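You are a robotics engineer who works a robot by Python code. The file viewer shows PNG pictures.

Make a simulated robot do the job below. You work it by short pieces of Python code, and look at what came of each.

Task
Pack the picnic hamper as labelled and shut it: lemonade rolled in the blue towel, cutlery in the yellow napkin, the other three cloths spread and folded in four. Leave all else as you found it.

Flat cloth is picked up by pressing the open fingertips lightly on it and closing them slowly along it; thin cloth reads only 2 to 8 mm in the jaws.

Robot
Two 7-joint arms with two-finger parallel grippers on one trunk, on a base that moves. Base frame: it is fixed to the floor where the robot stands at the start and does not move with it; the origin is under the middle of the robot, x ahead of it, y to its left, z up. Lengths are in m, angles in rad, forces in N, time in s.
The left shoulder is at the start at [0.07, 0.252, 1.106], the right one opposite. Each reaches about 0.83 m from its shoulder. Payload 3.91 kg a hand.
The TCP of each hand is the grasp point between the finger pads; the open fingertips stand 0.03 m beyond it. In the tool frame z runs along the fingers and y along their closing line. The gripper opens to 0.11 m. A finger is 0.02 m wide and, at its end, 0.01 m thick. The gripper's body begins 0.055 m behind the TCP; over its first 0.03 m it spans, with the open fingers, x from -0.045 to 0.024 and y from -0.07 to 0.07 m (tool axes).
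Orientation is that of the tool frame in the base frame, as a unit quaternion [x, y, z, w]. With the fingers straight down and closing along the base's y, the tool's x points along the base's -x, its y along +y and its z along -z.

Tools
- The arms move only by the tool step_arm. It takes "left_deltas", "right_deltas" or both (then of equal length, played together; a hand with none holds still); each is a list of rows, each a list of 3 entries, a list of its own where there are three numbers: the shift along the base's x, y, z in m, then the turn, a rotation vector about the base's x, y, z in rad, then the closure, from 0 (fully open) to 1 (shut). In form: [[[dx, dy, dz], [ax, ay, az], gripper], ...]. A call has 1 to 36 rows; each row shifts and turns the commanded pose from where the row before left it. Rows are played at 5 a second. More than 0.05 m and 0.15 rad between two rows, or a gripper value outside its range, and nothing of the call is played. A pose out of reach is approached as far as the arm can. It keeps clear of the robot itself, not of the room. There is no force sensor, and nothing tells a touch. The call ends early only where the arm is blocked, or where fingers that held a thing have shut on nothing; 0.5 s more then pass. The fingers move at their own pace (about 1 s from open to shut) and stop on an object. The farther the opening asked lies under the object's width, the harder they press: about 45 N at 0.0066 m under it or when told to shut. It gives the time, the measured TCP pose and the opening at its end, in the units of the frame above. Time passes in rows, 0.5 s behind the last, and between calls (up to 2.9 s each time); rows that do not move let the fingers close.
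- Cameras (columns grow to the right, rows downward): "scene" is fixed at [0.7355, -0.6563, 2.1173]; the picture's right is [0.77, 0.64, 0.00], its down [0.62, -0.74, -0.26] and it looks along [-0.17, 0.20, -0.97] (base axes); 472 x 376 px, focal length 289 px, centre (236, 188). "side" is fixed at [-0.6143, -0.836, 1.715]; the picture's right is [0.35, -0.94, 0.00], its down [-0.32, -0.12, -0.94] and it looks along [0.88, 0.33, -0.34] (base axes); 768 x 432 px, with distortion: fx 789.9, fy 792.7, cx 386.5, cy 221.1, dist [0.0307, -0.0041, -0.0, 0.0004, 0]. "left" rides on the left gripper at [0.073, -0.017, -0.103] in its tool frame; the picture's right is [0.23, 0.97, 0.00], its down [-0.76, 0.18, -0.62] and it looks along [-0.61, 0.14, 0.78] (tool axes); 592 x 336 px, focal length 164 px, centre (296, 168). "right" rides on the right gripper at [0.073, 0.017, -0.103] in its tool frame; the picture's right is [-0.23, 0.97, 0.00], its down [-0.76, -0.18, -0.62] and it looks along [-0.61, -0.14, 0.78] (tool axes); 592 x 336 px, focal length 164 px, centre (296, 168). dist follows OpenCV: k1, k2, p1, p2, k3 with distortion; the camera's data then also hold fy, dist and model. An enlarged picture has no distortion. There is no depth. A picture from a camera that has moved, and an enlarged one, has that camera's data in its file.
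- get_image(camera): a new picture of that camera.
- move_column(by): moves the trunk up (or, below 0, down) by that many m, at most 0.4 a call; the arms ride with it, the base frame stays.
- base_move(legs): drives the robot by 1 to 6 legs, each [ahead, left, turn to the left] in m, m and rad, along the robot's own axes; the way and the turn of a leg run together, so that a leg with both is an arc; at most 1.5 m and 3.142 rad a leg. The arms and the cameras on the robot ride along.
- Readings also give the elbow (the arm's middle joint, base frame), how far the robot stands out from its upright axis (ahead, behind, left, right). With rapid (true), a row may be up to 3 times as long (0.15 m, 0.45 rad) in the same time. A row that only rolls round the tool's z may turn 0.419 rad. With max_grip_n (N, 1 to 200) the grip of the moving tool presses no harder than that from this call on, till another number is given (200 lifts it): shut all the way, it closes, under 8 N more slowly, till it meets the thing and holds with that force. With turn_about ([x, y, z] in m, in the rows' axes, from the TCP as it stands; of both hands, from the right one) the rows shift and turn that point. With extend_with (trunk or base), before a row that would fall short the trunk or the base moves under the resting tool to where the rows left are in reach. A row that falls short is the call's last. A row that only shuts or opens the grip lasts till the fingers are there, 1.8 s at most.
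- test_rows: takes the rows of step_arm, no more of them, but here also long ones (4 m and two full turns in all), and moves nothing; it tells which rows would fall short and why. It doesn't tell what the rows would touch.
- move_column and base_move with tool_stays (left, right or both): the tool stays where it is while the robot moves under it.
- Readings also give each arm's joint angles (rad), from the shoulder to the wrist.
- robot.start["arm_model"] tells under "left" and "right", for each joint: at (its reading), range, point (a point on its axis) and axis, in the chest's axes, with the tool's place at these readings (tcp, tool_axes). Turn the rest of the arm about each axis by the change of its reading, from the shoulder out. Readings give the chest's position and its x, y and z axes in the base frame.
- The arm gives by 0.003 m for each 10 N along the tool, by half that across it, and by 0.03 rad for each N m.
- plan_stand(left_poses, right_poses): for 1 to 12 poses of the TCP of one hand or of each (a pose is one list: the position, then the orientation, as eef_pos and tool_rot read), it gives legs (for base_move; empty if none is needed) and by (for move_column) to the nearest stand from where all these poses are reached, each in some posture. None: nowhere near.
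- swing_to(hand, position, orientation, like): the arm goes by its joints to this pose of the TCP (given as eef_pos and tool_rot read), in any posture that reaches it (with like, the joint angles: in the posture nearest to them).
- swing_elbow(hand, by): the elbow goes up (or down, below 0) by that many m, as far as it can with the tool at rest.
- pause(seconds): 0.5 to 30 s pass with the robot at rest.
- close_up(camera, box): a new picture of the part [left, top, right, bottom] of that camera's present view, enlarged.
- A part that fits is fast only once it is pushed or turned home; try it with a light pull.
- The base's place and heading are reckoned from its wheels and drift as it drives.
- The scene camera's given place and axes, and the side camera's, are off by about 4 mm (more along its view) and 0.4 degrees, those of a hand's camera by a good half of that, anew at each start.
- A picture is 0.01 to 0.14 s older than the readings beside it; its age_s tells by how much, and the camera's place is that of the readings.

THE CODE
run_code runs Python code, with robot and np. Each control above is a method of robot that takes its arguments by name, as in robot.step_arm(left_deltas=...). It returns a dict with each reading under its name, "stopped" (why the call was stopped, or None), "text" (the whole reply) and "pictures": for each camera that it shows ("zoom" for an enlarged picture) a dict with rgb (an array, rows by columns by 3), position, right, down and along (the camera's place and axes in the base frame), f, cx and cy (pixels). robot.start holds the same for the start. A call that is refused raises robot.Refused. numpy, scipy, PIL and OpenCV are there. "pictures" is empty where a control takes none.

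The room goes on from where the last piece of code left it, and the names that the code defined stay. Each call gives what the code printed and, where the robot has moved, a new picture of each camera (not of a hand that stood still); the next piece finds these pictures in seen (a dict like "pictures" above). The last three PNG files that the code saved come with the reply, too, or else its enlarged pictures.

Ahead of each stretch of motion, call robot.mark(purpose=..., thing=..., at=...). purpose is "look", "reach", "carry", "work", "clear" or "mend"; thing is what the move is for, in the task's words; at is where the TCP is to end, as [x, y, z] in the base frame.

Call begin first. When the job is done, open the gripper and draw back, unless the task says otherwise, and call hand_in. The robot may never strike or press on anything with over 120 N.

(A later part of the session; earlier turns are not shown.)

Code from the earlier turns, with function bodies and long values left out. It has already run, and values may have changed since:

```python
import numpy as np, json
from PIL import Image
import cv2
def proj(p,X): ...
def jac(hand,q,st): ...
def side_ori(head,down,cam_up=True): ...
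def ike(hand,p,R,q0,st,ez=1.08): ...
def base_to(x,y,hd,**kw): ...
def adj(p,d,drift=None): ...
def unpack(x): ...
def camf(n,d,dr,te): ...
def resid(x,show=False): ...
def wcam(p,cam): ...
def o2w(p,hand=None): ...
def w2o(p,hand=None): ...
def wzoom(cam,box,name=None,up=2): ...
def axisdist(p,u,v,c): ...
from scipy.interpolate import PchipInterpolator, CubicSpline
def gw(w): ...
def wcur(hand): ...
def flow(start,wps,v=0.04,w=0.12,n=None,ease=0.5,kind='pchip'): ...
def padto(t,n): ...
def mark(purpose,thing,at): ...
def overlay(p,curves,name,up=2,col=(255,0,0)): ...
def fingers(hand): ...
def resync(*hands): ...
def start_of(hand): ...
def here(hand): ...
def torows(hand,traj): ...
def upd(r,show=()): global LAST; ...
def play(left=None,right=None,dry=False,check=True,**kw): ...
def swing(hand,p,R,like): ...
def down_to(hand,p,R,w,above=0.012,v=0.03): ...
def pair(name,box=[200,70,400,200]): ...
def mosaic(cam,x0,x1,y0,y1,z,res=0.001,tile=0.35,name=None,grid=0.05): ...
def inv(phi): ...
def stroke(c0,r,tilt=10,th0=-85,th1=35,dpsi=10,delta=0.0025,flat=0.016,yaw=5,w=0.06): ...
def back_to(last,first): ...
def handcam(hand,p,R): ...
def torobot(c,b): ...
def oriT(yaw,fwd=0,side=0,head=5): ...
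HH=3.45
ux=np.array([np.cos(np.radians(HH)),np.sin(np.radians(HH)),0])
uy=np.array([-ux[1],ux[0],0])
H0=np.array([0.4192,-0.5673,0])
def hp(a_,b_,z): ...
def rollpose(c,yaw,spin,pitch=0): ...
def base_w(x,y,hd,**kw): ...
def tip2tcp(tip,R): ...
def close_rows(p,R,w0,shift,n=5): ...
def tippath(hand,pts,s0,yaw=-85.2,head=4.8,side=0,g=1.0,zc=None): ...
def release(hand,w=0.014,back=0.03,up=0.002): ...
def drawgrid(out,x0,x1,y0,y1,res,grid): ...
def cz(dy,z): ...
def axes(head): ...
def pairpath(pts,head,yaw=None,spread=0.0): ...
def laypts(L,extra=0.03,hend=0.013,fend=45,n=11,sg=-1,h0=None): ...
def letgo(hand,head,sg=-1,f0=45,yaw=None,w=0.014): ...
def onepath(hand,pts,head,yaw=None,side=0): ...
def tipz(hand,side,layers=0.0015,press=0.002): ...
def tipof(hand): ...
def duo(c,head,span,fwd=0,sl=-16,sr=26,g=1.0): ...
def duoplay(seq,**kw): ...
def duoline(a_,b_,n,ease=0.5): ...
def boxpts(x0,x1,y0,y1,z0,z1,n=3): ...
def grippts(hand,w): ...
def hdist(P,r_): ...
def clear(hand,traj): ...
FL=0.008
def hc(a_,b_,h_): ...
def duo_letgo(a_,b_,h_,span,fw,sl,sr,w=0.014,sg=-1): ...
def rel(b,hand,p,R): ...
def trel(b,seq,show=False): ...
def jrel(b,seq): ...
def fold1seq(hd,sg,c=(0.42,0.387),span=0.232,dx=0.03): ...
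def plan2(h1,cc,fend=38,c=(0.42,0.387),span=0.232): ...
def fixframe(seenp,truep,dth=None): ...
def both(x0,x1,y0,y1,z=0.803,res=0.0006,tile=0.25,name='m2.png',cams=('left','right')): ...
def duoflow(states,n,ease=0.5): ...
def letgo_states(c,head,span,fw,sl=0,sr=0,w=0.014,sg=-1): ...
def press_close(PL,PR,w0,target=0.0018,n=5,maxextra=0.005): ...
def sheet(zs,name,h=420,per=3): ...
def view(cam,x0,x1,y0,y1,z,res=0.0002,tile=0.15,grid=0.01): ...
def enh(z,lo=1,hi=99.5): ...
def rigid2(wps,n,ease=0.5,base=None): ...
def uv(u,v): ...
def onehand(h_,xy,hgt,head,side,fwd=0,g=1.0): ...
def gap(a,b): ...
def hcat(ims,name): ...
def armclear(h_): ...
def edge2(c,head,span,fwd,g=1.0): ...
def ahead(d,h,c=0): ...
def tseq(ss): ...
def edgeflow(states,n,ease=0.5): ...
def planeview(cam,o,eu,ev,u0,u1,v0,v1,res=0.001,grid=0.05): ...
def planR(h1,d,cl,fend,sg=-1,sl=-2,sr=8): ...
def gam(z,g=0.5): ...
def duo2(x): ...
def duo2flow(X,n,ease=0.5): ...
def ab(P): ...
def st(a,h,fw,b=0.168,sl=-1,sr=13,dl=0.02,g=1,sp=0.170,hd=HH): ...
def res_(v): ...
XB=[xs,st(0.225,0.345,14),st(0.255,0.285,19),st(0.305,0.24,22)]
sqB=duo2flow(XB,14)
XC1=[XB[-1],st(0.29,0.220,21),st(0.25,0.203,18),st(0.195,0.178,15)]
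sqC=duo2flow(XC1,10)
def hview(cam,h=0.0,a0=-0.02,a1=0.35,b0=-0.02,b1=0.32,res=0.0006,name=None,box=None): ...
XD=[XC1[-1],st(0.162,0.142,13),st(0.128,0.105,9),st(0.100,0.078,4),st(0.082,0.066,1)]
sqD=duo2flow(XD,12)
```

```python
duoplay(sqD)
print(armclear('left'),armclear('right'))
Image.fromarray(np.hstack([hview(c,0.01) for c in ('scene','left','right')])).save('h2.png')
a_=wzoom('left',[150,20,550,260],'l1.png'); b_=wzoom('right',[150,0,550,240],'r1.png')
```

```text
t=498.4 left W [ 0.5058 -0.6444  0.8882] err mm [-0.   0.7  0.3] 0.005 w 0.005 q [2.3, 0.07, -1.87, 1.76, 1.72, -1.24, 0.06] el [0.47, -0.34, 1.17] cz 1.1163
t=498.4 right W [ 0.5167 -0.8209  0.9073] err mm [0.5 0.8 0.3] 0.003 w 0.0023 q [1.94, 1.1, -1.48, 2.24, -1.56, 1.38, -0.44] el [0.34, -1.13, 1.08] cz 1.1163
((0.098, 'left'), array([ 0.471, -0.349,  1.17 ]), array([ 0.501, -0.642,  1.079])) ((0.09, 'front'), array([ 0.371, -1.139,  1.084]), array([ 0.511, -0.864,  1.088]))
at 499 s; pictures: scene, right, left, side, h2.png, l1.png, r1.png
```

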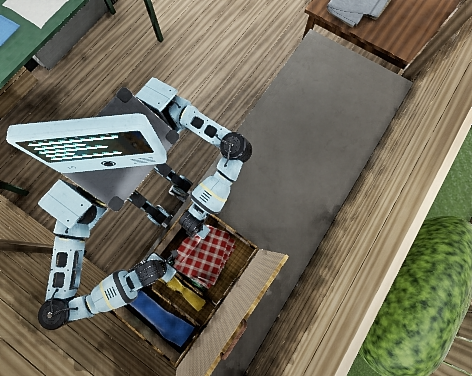

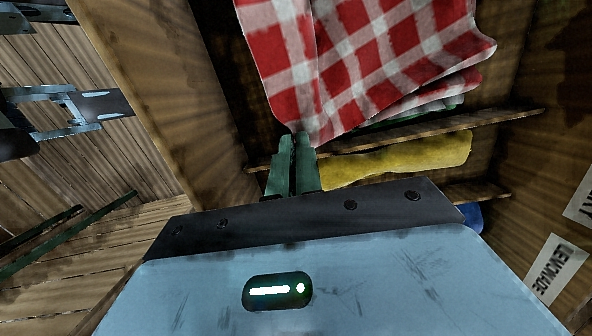

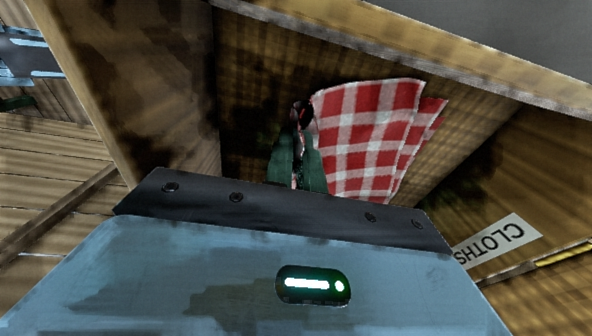

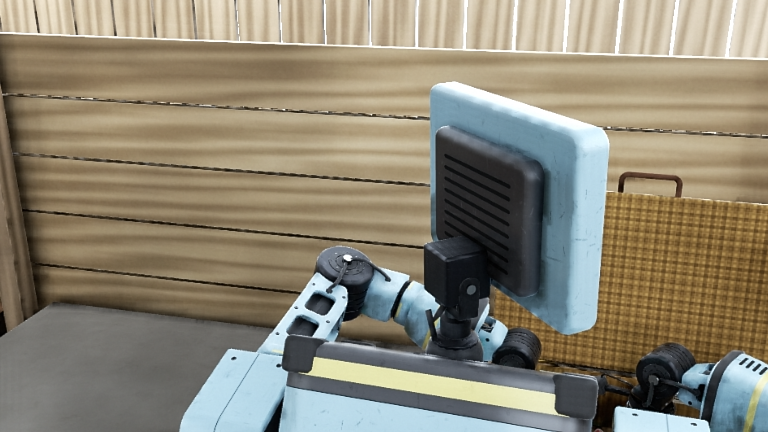

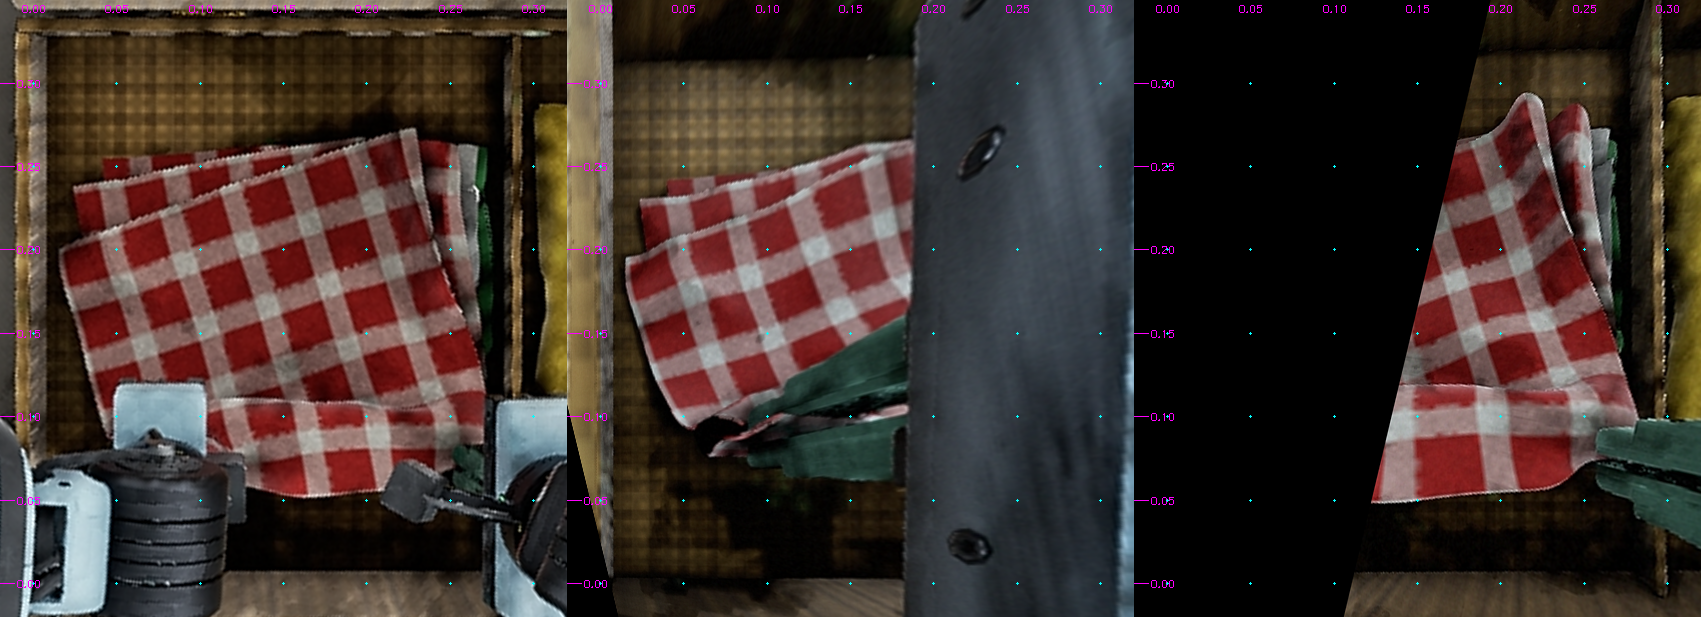

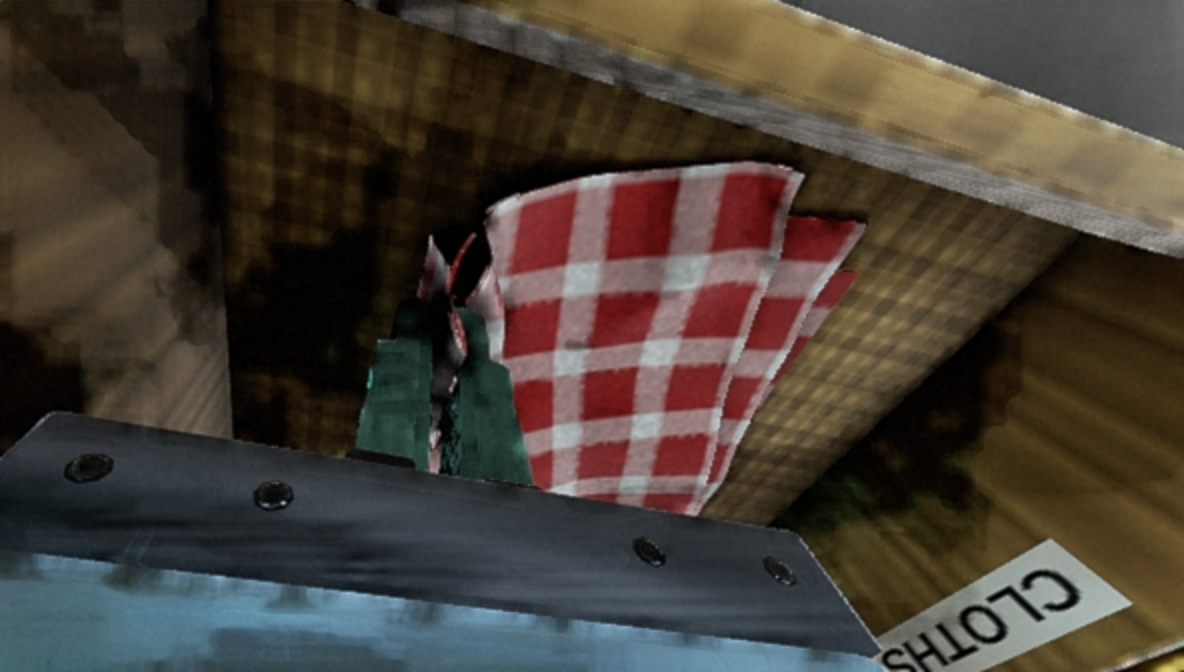

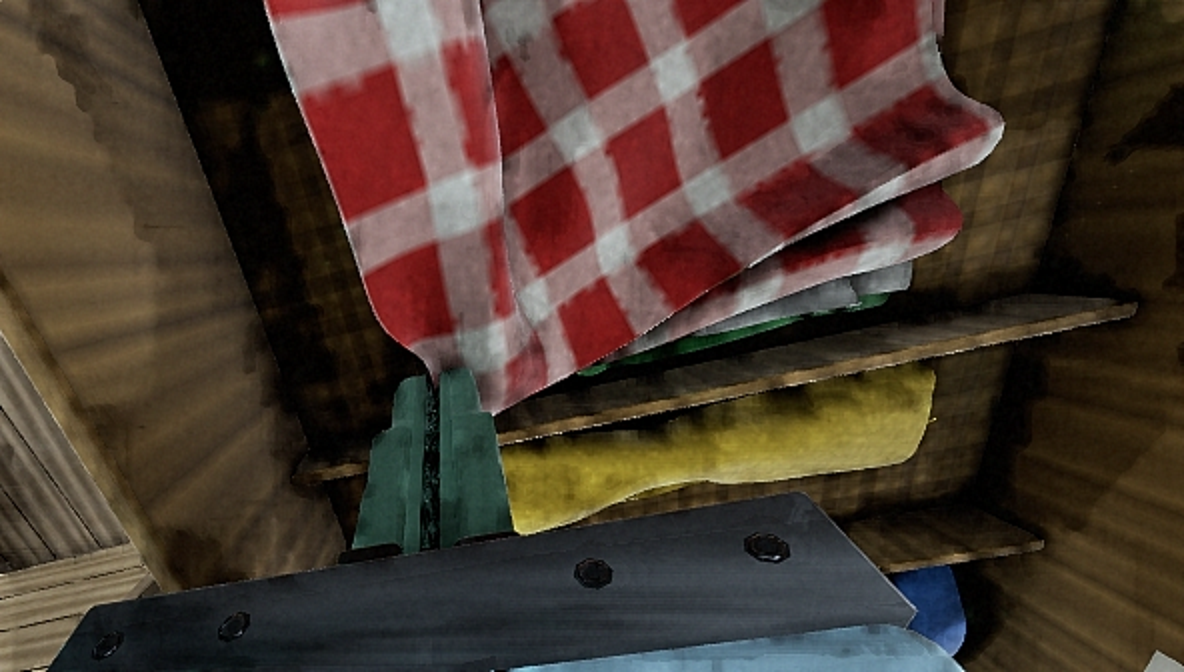

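```python
def hs(h_,a,b,h,fw,sd,g=1.0,hd=HH):
    Q=oriT(hd-90,fw,sd,hd); T=hp(a,b,0.802+FL+h); return (tip2tcp(T,Q),Q,g)
def hflow(SL,SR,n,ease=0.5):
    "SL,SR: lists of (a,b,h,lean,side,grip), same length"
    X=np.hstack([np.array(SL,float),np.array(SR,float)])
    d=np.maximum.reduce([np.linalg.norm(np.diff(X[:,0:3],axis=0),axis=1),np.linalg.norm(np.diff(X[:,6:9],axis=0),axis=1),np.radians(np.abs(np.diff(X[:,[3,4,9,10]],axis=0))).max(1)*0.3])
    T=np.r_[0,np.cumsum(d+1e-6)]; f=PchipInterpolator(T,X) if len(X)>2 else (lambda t:X[0]+(X[1]-X[0])*t/T[1])
    u=np.arange(1,n+1)/n; u=(1-ease*0.6)*u+ease*0.6*(u*u*(3-2*u))
    return [[hs('left',*x[:6]),hs('right',*x[6:])] for x in [f(t*T[-1]) for t in u]]
def chk(sq): print(clear('left',[s[0] for s in sq]),clear('right',[s[1] for s in sq]),min(gap(a,b)[0] for a,b in sq),tseq(sq[:36]))
l0=ab(tipof('left')); r0=ab(tipof('right')); print(l0,r0)
UL=[(*l0,1,-1,1),(0.12,0.083,0.095,7,-1,1),(0.19,0.083,0.17,14,-1,1),(0.255,0.084,0.228,19,-1,1),(0.305,0.085,0.228,22,-1,1),(0.317,0.085,0.205,23,-1,1)]
UR=[(*r0,1,13,1),(0.118,0.253,0.115,7,13,1),(0.185,0.253,0.19,14,13,1),(0.25,0.252,0.258,19,13,1),(0.30,0.251,0.265,22,13,1),(0.312,0.251,0.243,23,13,1)]
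DL=[UL[-1],(0.300,0.085,0.187,23,-1,1),(0.262,0.085,0.165,22,-1,1),(0.218,0.085,0.12,21,-1,1)]
DRr=[UR[-1],(0.296,0.251,0.222,22,13,1),(0.257,0.251,0.198,20,13,1),(0.208,0.251,0.153,18,13,1)]
EL=[DL[-1],(0.172,0.085,0.072,20,-1,1),(0.137,0.085,0.038,20,-1,1),(0.122,0.085,0.024,20,-1,1)]
ER=[DRr[-1],(0.16,0.251,0.105,15,13,1),(0.12,0.252,0.066,12,13,1),(0.102,0.253,0.048,10,13,1)]
sU=hflow(UL,UR,20); sD=hflow(DL,DRr,11); sE=hflow(EL,ER,11)
chk(sU+sD); chk(sE)
print([round(np.linalg.norm(s[0][0]+s[0][1].apply([0,0,0.03-0.04])-s[1][0]-s[1][1].apply([0,0,0.03-0.015])),3) for s in (sU+sD+sE)[::3]])
```

```text
[0.08234899 0.08334905 0.04794571] [0.082      0.253      0.06779961]
((0.025, 'front'), 0) ((0.032, 'front'), 0) 0.033 every row is in reach
((0.002, 'left'), 10) ((0.015, 'front'), 10) 0.033 every row is in reach
[np.float64(0.174), np.float64(0.174), np.float64(0.174), np.float64(0.174), np.float64(0.173), np.float64(0.172), np.float64(0.171), np.float64(0.171), np.float64(0.17), np.float64(0.17), np.float64(0.17), np.float64(0.17), np.float64(0.17), np.float64(0.171)]
at 499 s; pictures: scene, side
```

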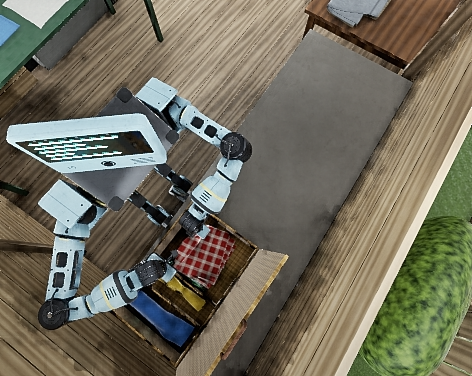

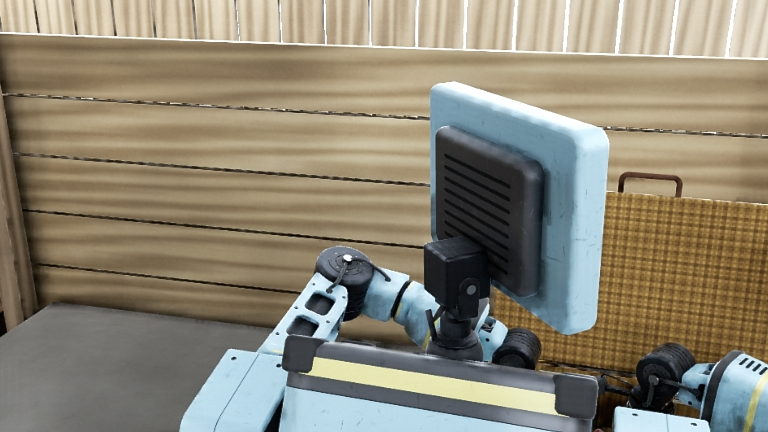

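```python
EL=[DL[-1],(0.172,0.085,0.073,20,2,1),(0.137,0.085,0.040,19,5,1),(0.122,0.085,0.027,18,6,1)]
ER=[DRr[-1],(0.16,0.251,0.105,15,16,1),(0.12,0.252,0.066,12,19,1),(0.102,0.253,0.048,10,20,1)]
sE=hflow(EL,ER,11); chk(sE)
mark('mend','red checked cloth',sU[-1][0][0])
duoplay(sU)
print(armclear('left'),armclear('right'))
Image.fromarray(np.hstack([hview(c,0.01) for c in ('scene','left','right')])).save('h1.png')
a_=wzoom('left',[170,20,430,200],'l1.png'); b_=wzoom('right',[170,20,430,200],'r1.png')
```

```text
((0.015, 'front'), 10) ((0.015, 'front'), 10) 0.034 every row is in reach
t=503.1 left W [ 0.729  -0.6327  1.0418] err mm [ 0.   0.6 -0.8] 0.004 w 0.005 q [2.41, -0.06, -1.78, 1.02, 1.63, -1.34, -0.49] el [0.45, -0.39, 1.21] cz 1.1174
t=503.1 right W [ 0.7355 -0.8048  1.0798] err mm [ 0.8  1.7 -0.1] 0.004 w 0.0023 q [2.21, 0.75, -1.35, 1.53, -1.61, 1.44, -0.82] el [0.42, -1.05, 1.15] cz 1.1174
((0.091, 'lid'), array([ 0.46 , -0.394,  1.21 ]), array([ 0.655, -0.633,  1.217])) ((0.104, 'lid'), array([ 0.45 , -1.055,  1.148]), array([ 0.661, -0.851,  1.245]))
at 504 s; pictures: scene, right, left, side, h1.png, l1.png, r1.png
```

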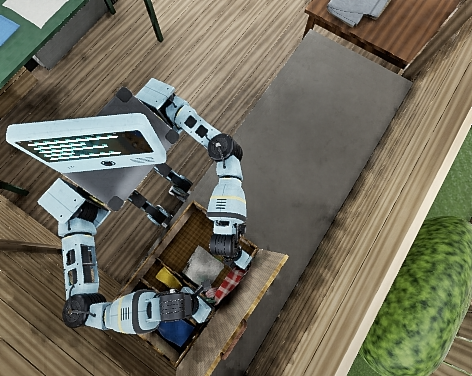

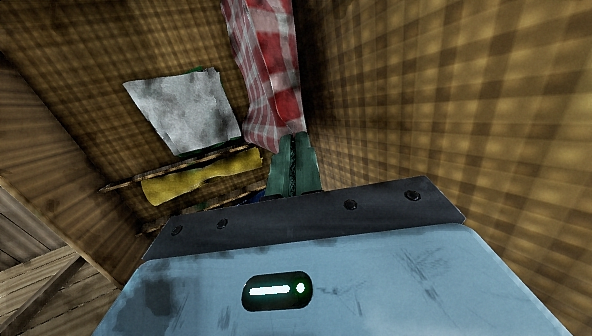

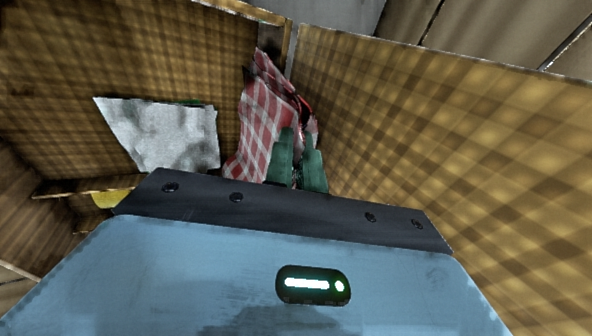

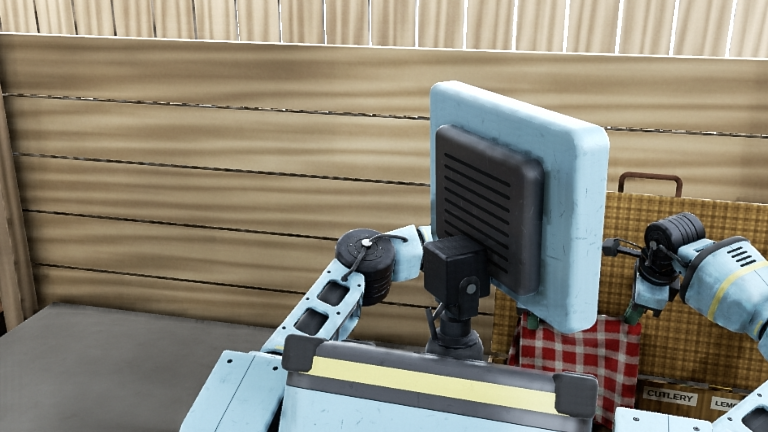

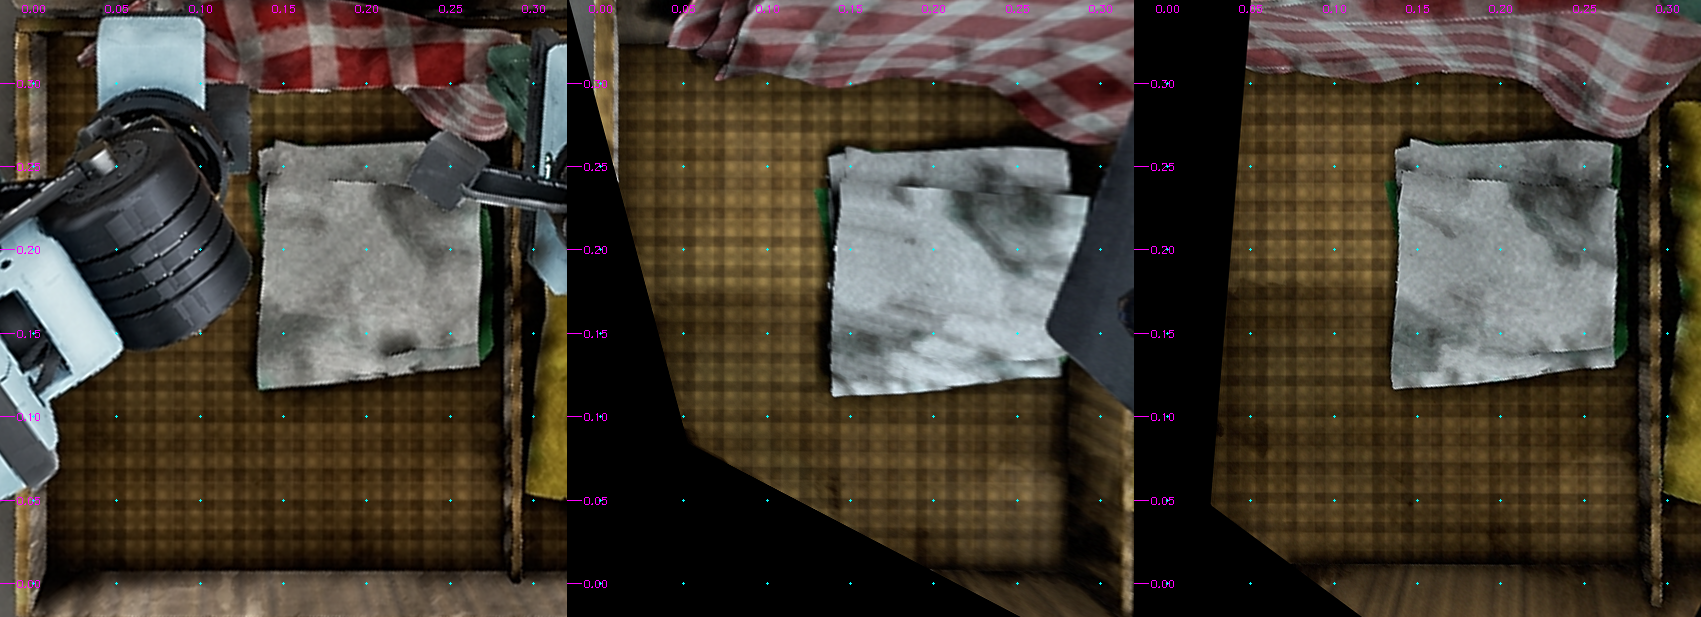

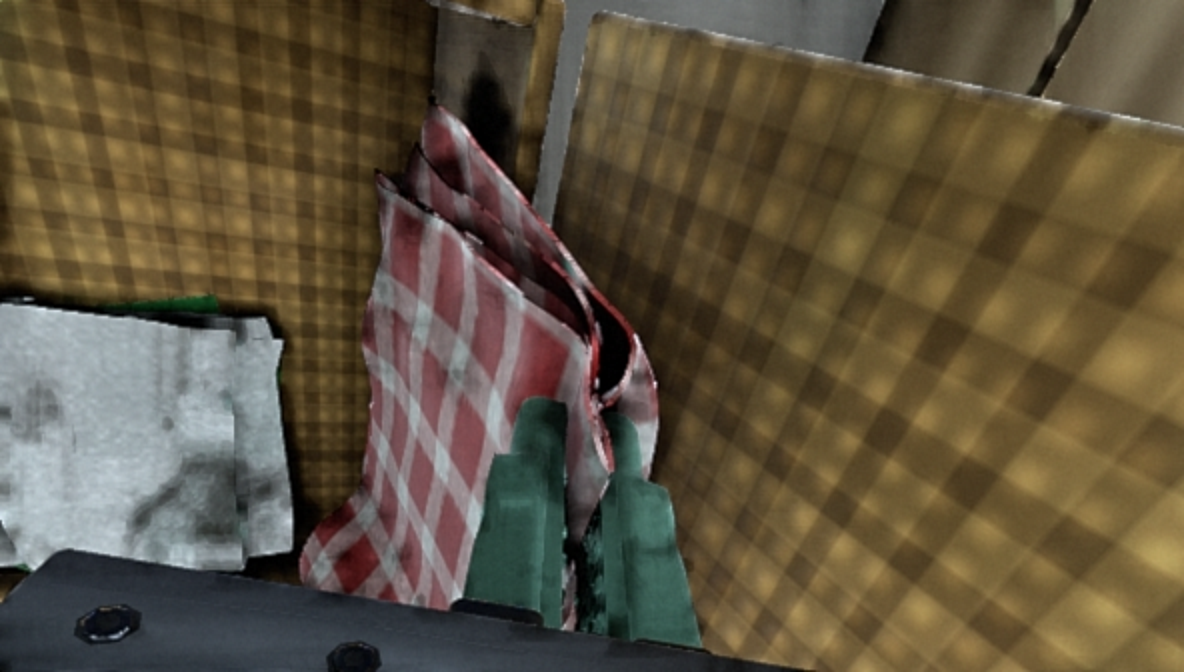

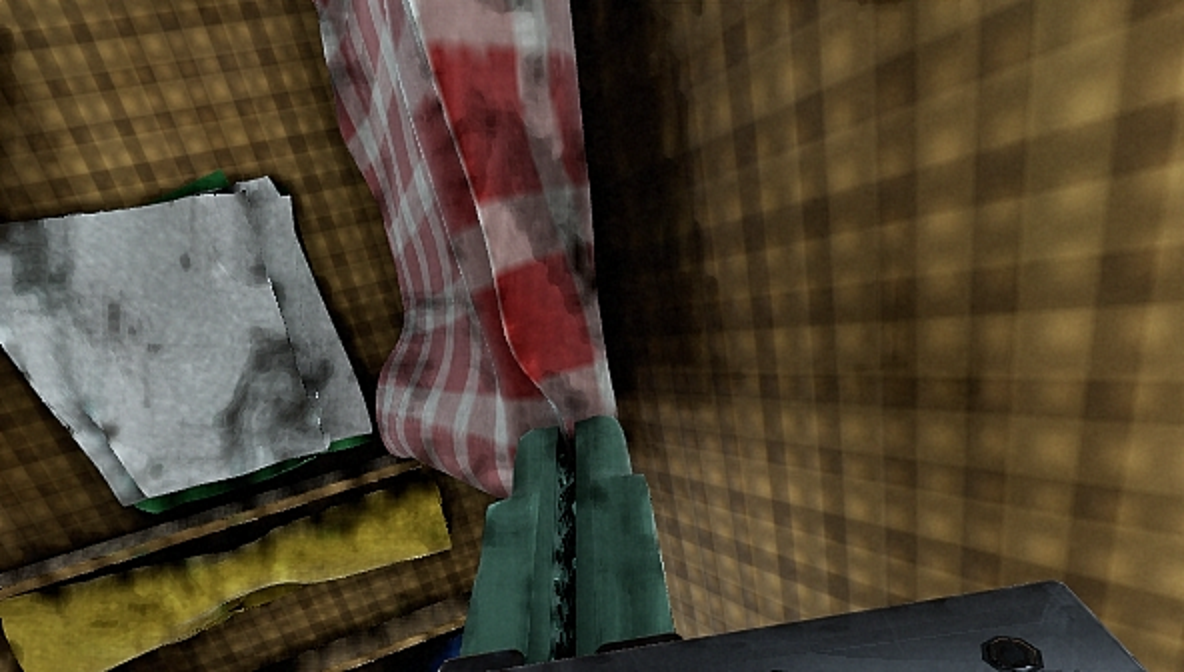

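```python
DL=[UL[-1],(0.300,0.081,0.187,23,-1,1),(0.262,0.079,0.163,22,-1,1),(0.220,0.079,0.12,21,-1,1)]
DRr=[UR[-1],(0.294,0.247,0.224,22,13,1),(0.253,0.245,0.198,20,13,1),(0.205,0.245,0.155,18,13,1)]
sD=hflow(DL,DRr,11); chk(sD)
duoplay(sD)
Image.fromarray(np.hstack([hview(c,0.01) for c in ('scene','left','right')])).save('h2.png')
a_=wzoom('left',[170,20,430,200],'l1.png'); b_=wzoom('right',[170,20,430,200],'r1.png')
```

```text
((0.033, 'lid'), 0) ((0.038, 'lid'), 0) 0.034 every row is in reach
t=506.5 left W [ 0.6329 -0.6322  0.9576] err mm [ 0.2  0.9 -0.4] 0.004 w 0.005 q [2.4, 0.07, -1.87, 1.55, 1.53, -1.24, -0.08] el [0.46, -0.34, 1.2] cz 1.1174
t=506.5 right W [ 0.6297 -0.8053  0.9929] err mm [-0.3  1.5  0.1] 0.003 w 0.0023 q [2.06, 0.96, -1.38, 2.0, -1.66, 1.39, -0.56] el [0.38, -1.1, 1.11] cz 1.1174
at 507 s; pictures: scene, right, left, side, h2.png, l1.png, r1.png
```

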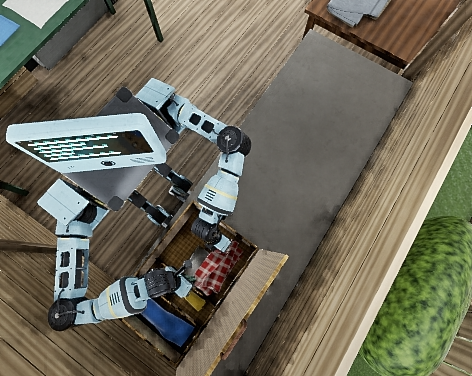

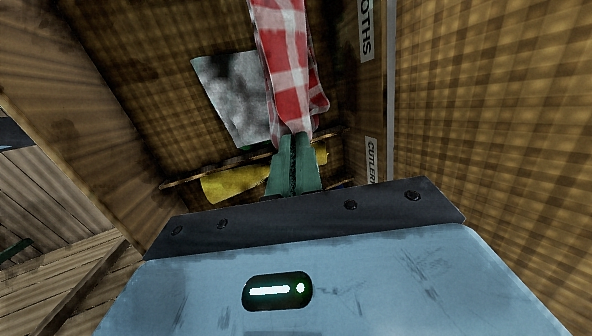

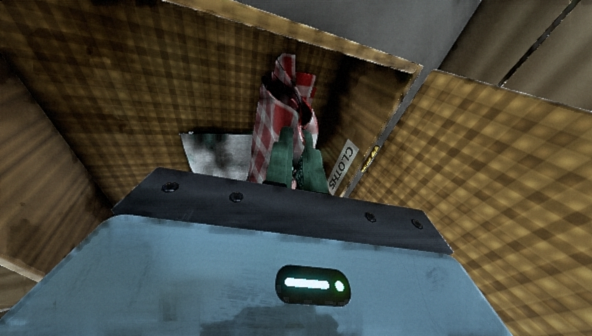

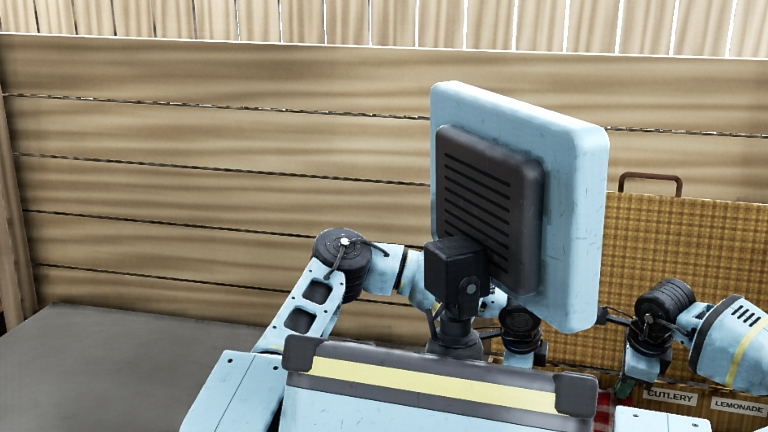

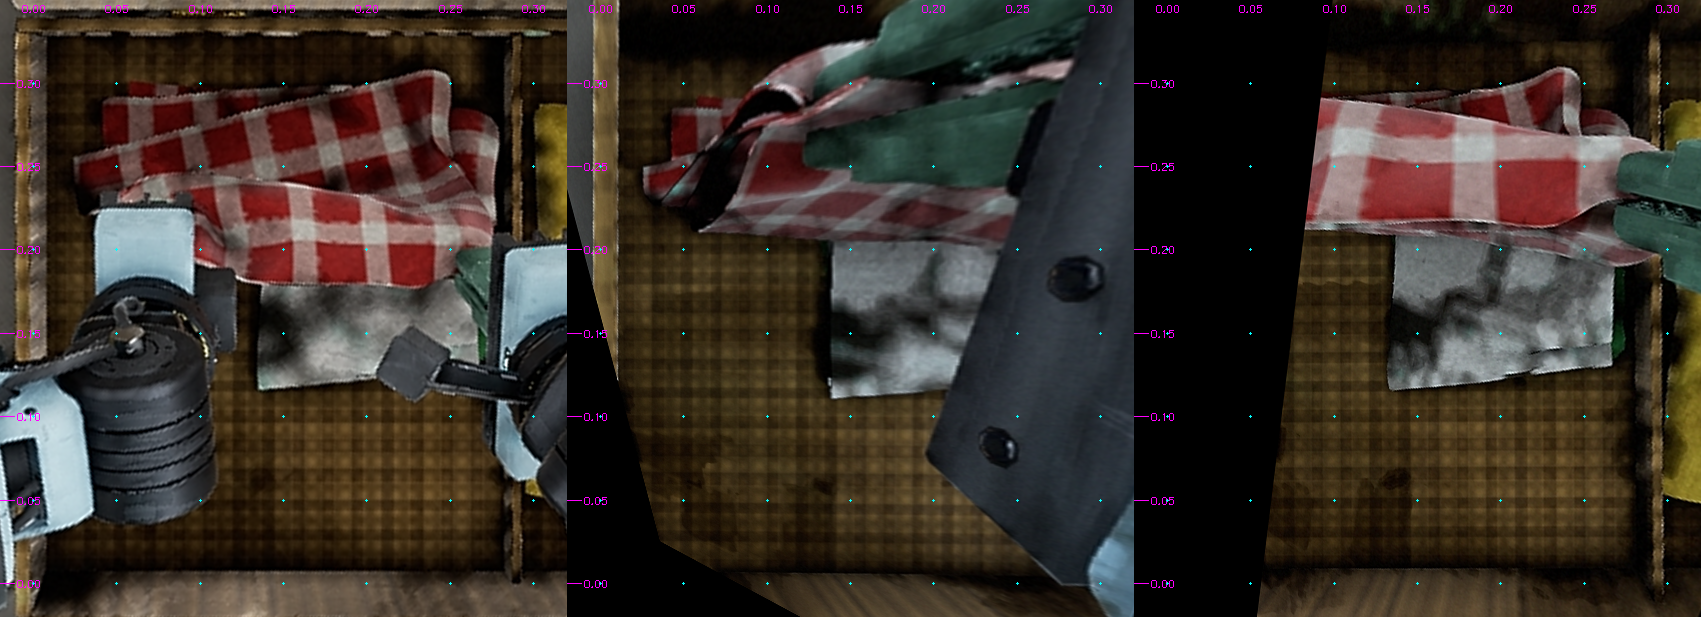

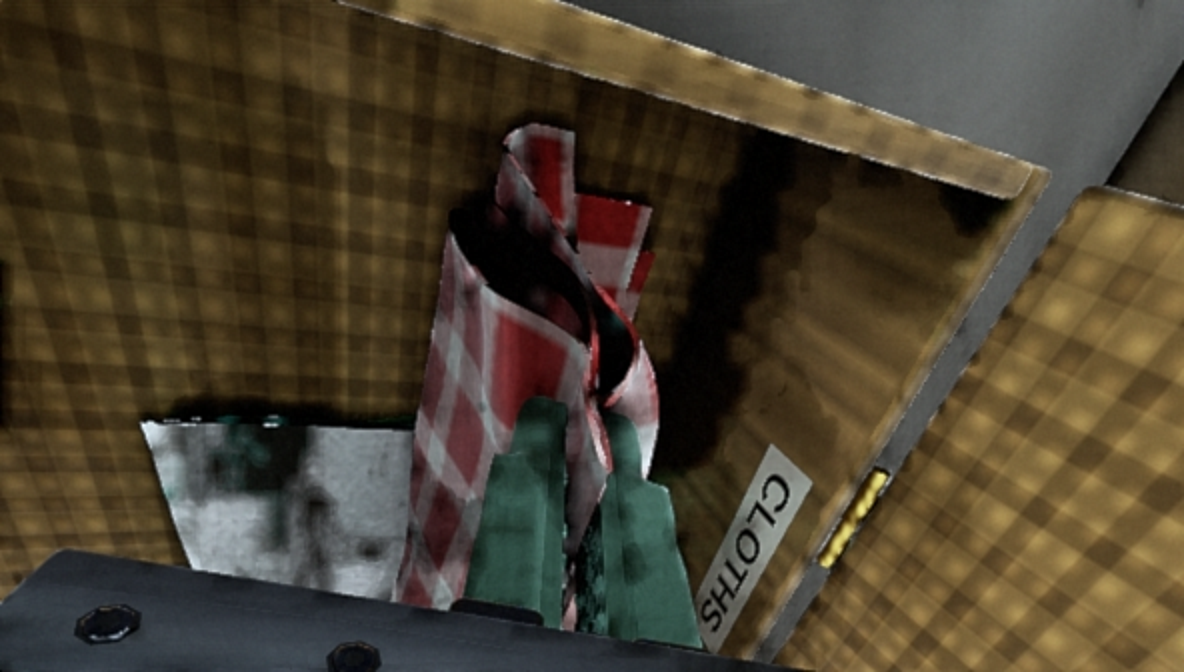

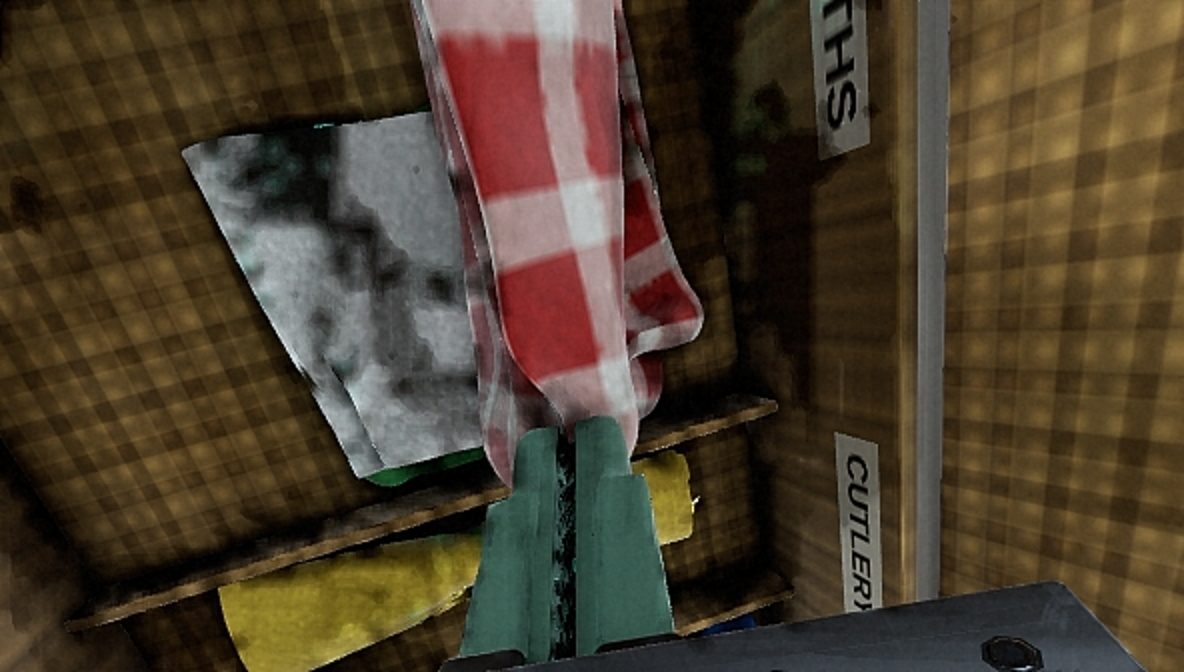

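```python
EL=[DL[-1],(0.174,0.079,0.073,20,2,1),(0.140,0.080,0.040,20,5,1),(0.126,0.081,0.027,20,6,1)]
ER=[DRr[-1],(0.158,0.246,0.108,15,16,1),(0.12,0.247,0.069,12,19,1),(0.103,0.248,0.050,10,20,1)]
sE=hflow(EL,ER,11); chk(sE)
c1=clear('left',[s[0] for s in sE])[0][0]; c2=clear('right',[s[1] for s in sE])[0][0]
assert min(c1,c2)>0.011
duoplay(sE)
print(armclear('left'),armclear('right'))
Image.fromarray(np.hstack([hview(c,0.01) for c in ('scene','left','right')])).save('h1.png')
a_=wzoom('left',[150,20,550,260],'l1.png'); b_=wzoom('right',[150,0,550,240],'r1.png')
```

```text
((0.016, 'left'), 10) ((0.016, 'front'), 10) 0.035 every row is in reach
t=509.4 left W [ 0.5401 -0.6433  0.865 ] err mm [0.3 1.  0. ] 0.003 w 0.005 q [2.34, -0.06, -2.0, 1.76, 1.42, -1.27, 0.3] el [0.46, -0.39, 1.18] cz 1.1168
t=509.4 right W [ 0.5328 -0.8186  0.8881] err mm [0.1 0.6 0.4] 0.006 w 0.0023 q [1.85, 1.18, -1.48, 2.26, -1.7, 1.14, -0.51] el [0.31, -1.14, 1.07] cz 1.1168
((0.055, 'front'), array([ 0.469, -0.391,  1.18 ]), array([ 0.476, -0.668,  1.043])) ((0.067, 'front'), array([ 0.347, -1.153,  1.074]), array([ 0.5  , -0.885,  1.059]))
at 510 s; pictures: scene, right, left, side, h1.png, l1.png, r1.png
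```

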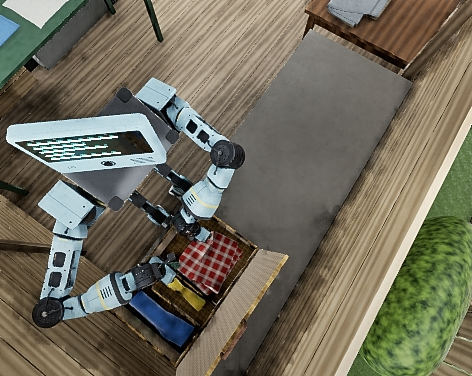

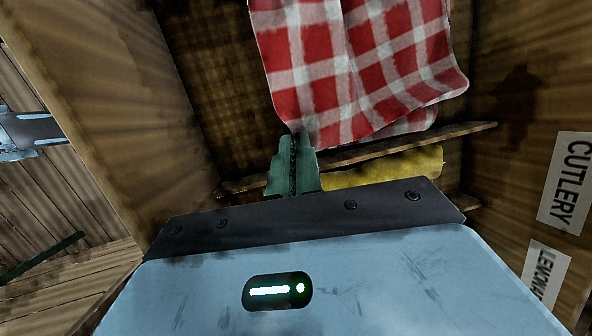

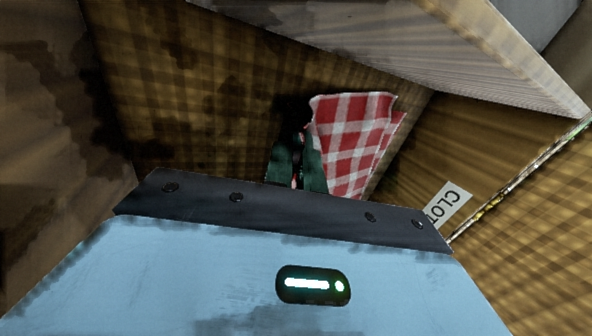

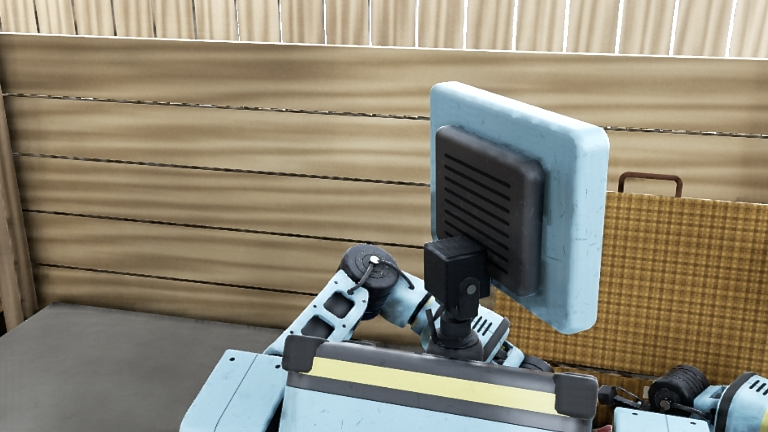

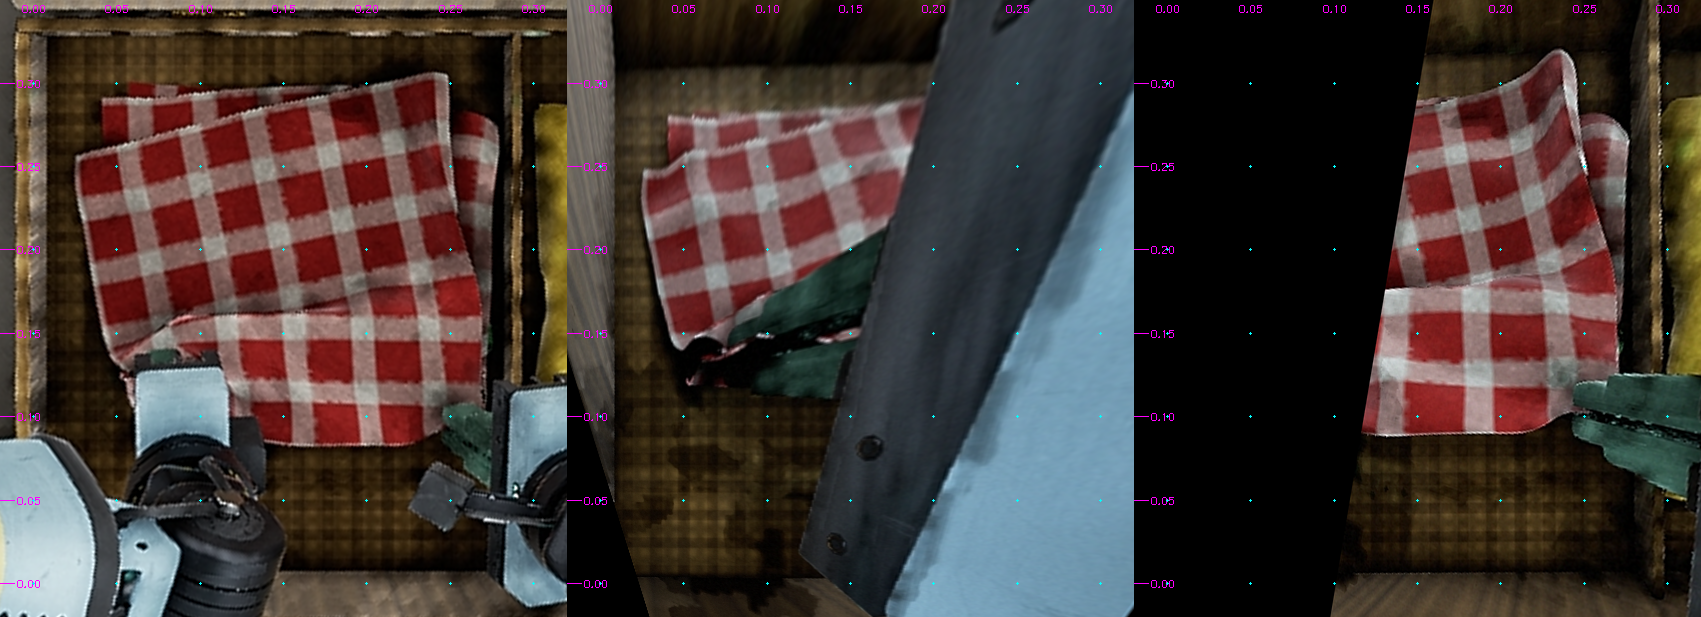

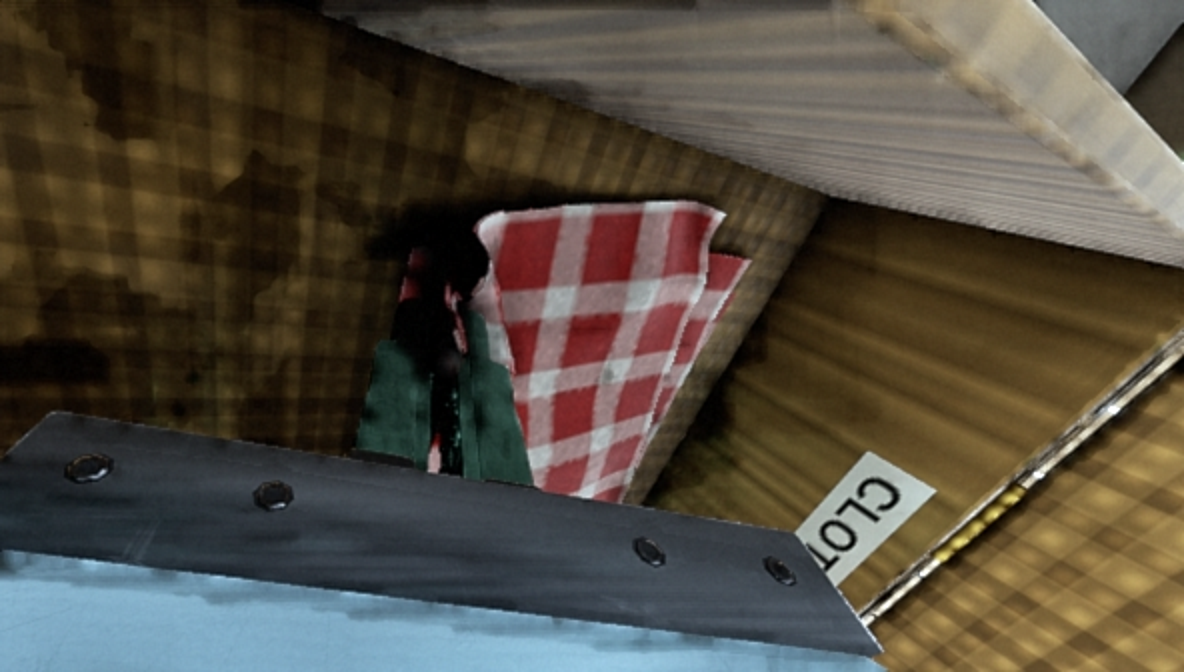

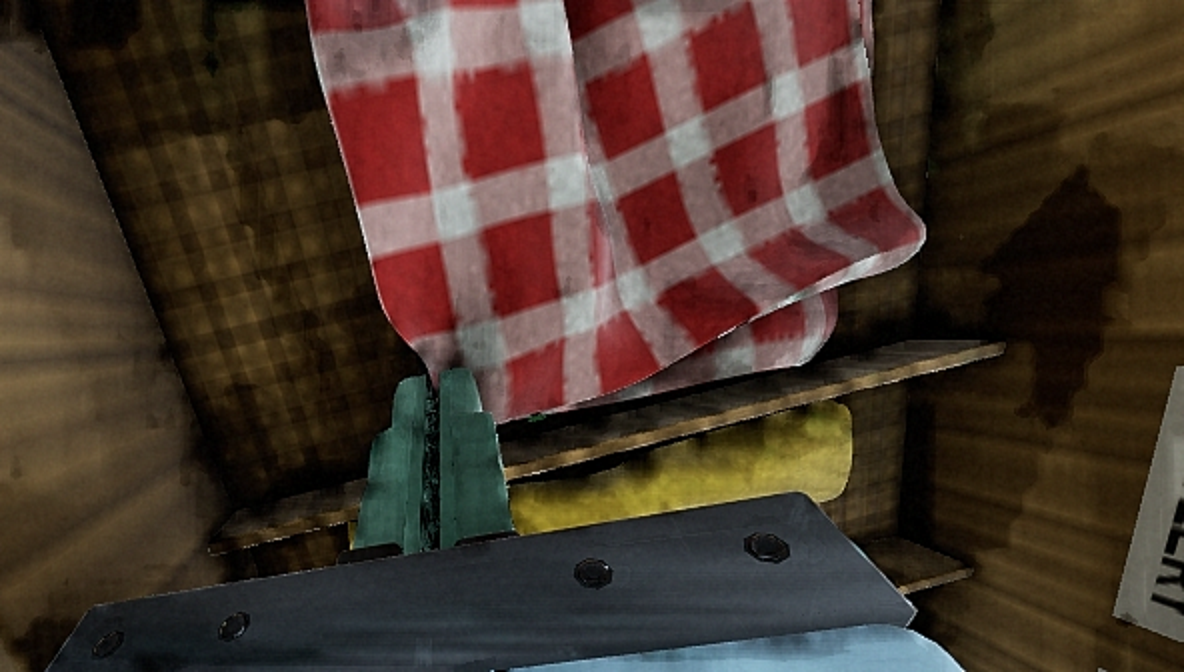

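```python
g_=gw(0.018)
FLs=[(0.126,0.081,0.028,20,6,g_),(0.117,0.081,0.032,17,6,g_),(0.10,0.081,0.043,10,5,g_),(0.08,0.081,0.060,3,4,g_),(0.072,0.081,0.088,2,3,g_),(0.085,0.082,0.135,4,2,g_)]
FRs=[(0.103,0.248,0.051,10,20,g_),(0.098,0.248,0.054,8,20,g_),(0.088,0.249,0.064,5,19,g_),(0.078,0.25,0.082,3,18,g_),(0.075,0.254,0.11,3,17,g_),(0.085,0.265,0.16,4,15,g_)]
sF=[[hs('left',*FLs[0]),hs('right',*FRs[0])]]*3+hflow(FLs,FRs,12); chk(sF)
c1=clear('left',[s[0] for s in sF])[0][0]; c2=clear('right',[s[1] for s in sF])[0][0]
assert min(c1,c2)>0.011
mark('clear','red checked cloth',sF[-1][0][0])
duoplay(sF)
Image.fromarray(np.hstack([hview(c,0.01) for c in ('scene','left','right')])).save('h2.png')
a_=wzoom('left',[150,20,550,260],'l1.png'); b_=wzoom('right',[150,0,550,240],'r1.png')
```

```text
((0.009, 'front'), 7) ((0.01, 'front'), 6) 0.034 every row is in reach
Traceback (most recent call last):
  File "code198", line 6, in <module>
    assert min(c1,c2)>0.011
           ^^^^^^^^^^^^^^^^
AssertionError
at 510 s; pictures: scene, side
```

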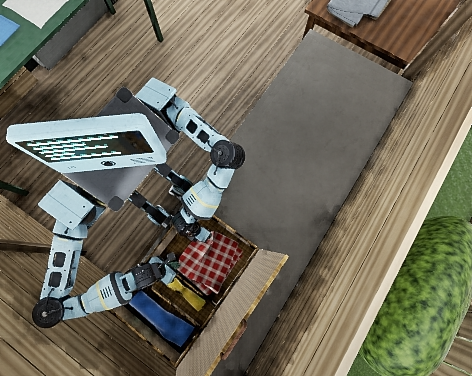

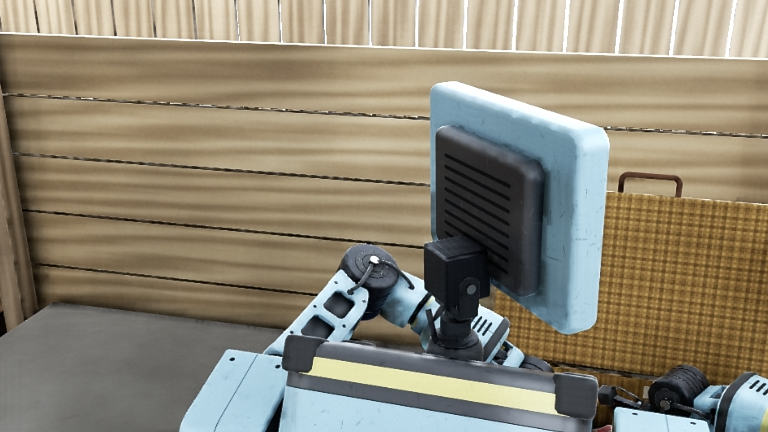

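```python
FLs=[(0.126,0.081,0.028,20,6,g_),(0.117,0.081,0.032,15,6,g_),(0.10,0.081,0.043,6,5,g_),(0.08,0.081,0.060,-1,4,g_),(0.072,0.081,0.088,-1,3,g_),(0.085,0.082,0.135,3,2,g_)]
FRs=[(0.103,0.248,0.051,10,20,g_),(0.099,0.248,0.054,6,20,g_),(0.089,0.249,0.064,1,19,g_),(0.079,0.25,0.082,-1,18,g_),(0.076,0.254,0.11,0,17,g_),(0.085,0.265,0.16,3,15,g_)]
sF=[[hs('left',*FLs[0]),hs('right',*FRs[0])]]*3+hflow(FLs,FRs,12); chk(sF)
c1=clear('left',[s[0] for s in sF])[0][0]; c2=clear('right',[s[1] for s in sF])[0][0]
assert min(c1,c2)>0.011
mark('clear','red checked cloth',sF[-1][0][0])
duoplay(sF)
Image.fromarray(np.hstack([hview(c,0.01) for c in ('scene','left','right')])).save('h2.png')
a_=wzoom('left',[150,20,550,260],'l1.png'); b_=wzoom('right',[150,0,550,240],'r1.png')
```

```text
((0.016, 'front'), 0) ((0.017, 'front'), 0) 0.034 every row is in reach
t=513.1 left W [ 0.5075 -0.644   0.9744] err mm [ 0.   1.2 -0.5] 0.004 w 0.0182 q [2.42, 0.08, -1.74, 1.74, 1.83, -1.41, 0.04] el [0.46, -0.34, 1.22] cz 1.1172
t=513.1 right W [ 0.5193 -0.8331  0.9991] err mm [0.4 1.5 0.2] 0.005 w 0.0184 q [2.09, 1.14, -1.34, 2.22, -1.34, 1.5, -0.48] el [0.33, -1.14, 1.12] cz 1.1172
at 513 s; pictures: scene, right, left, side, h2.png, l1.png, r1.png
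```

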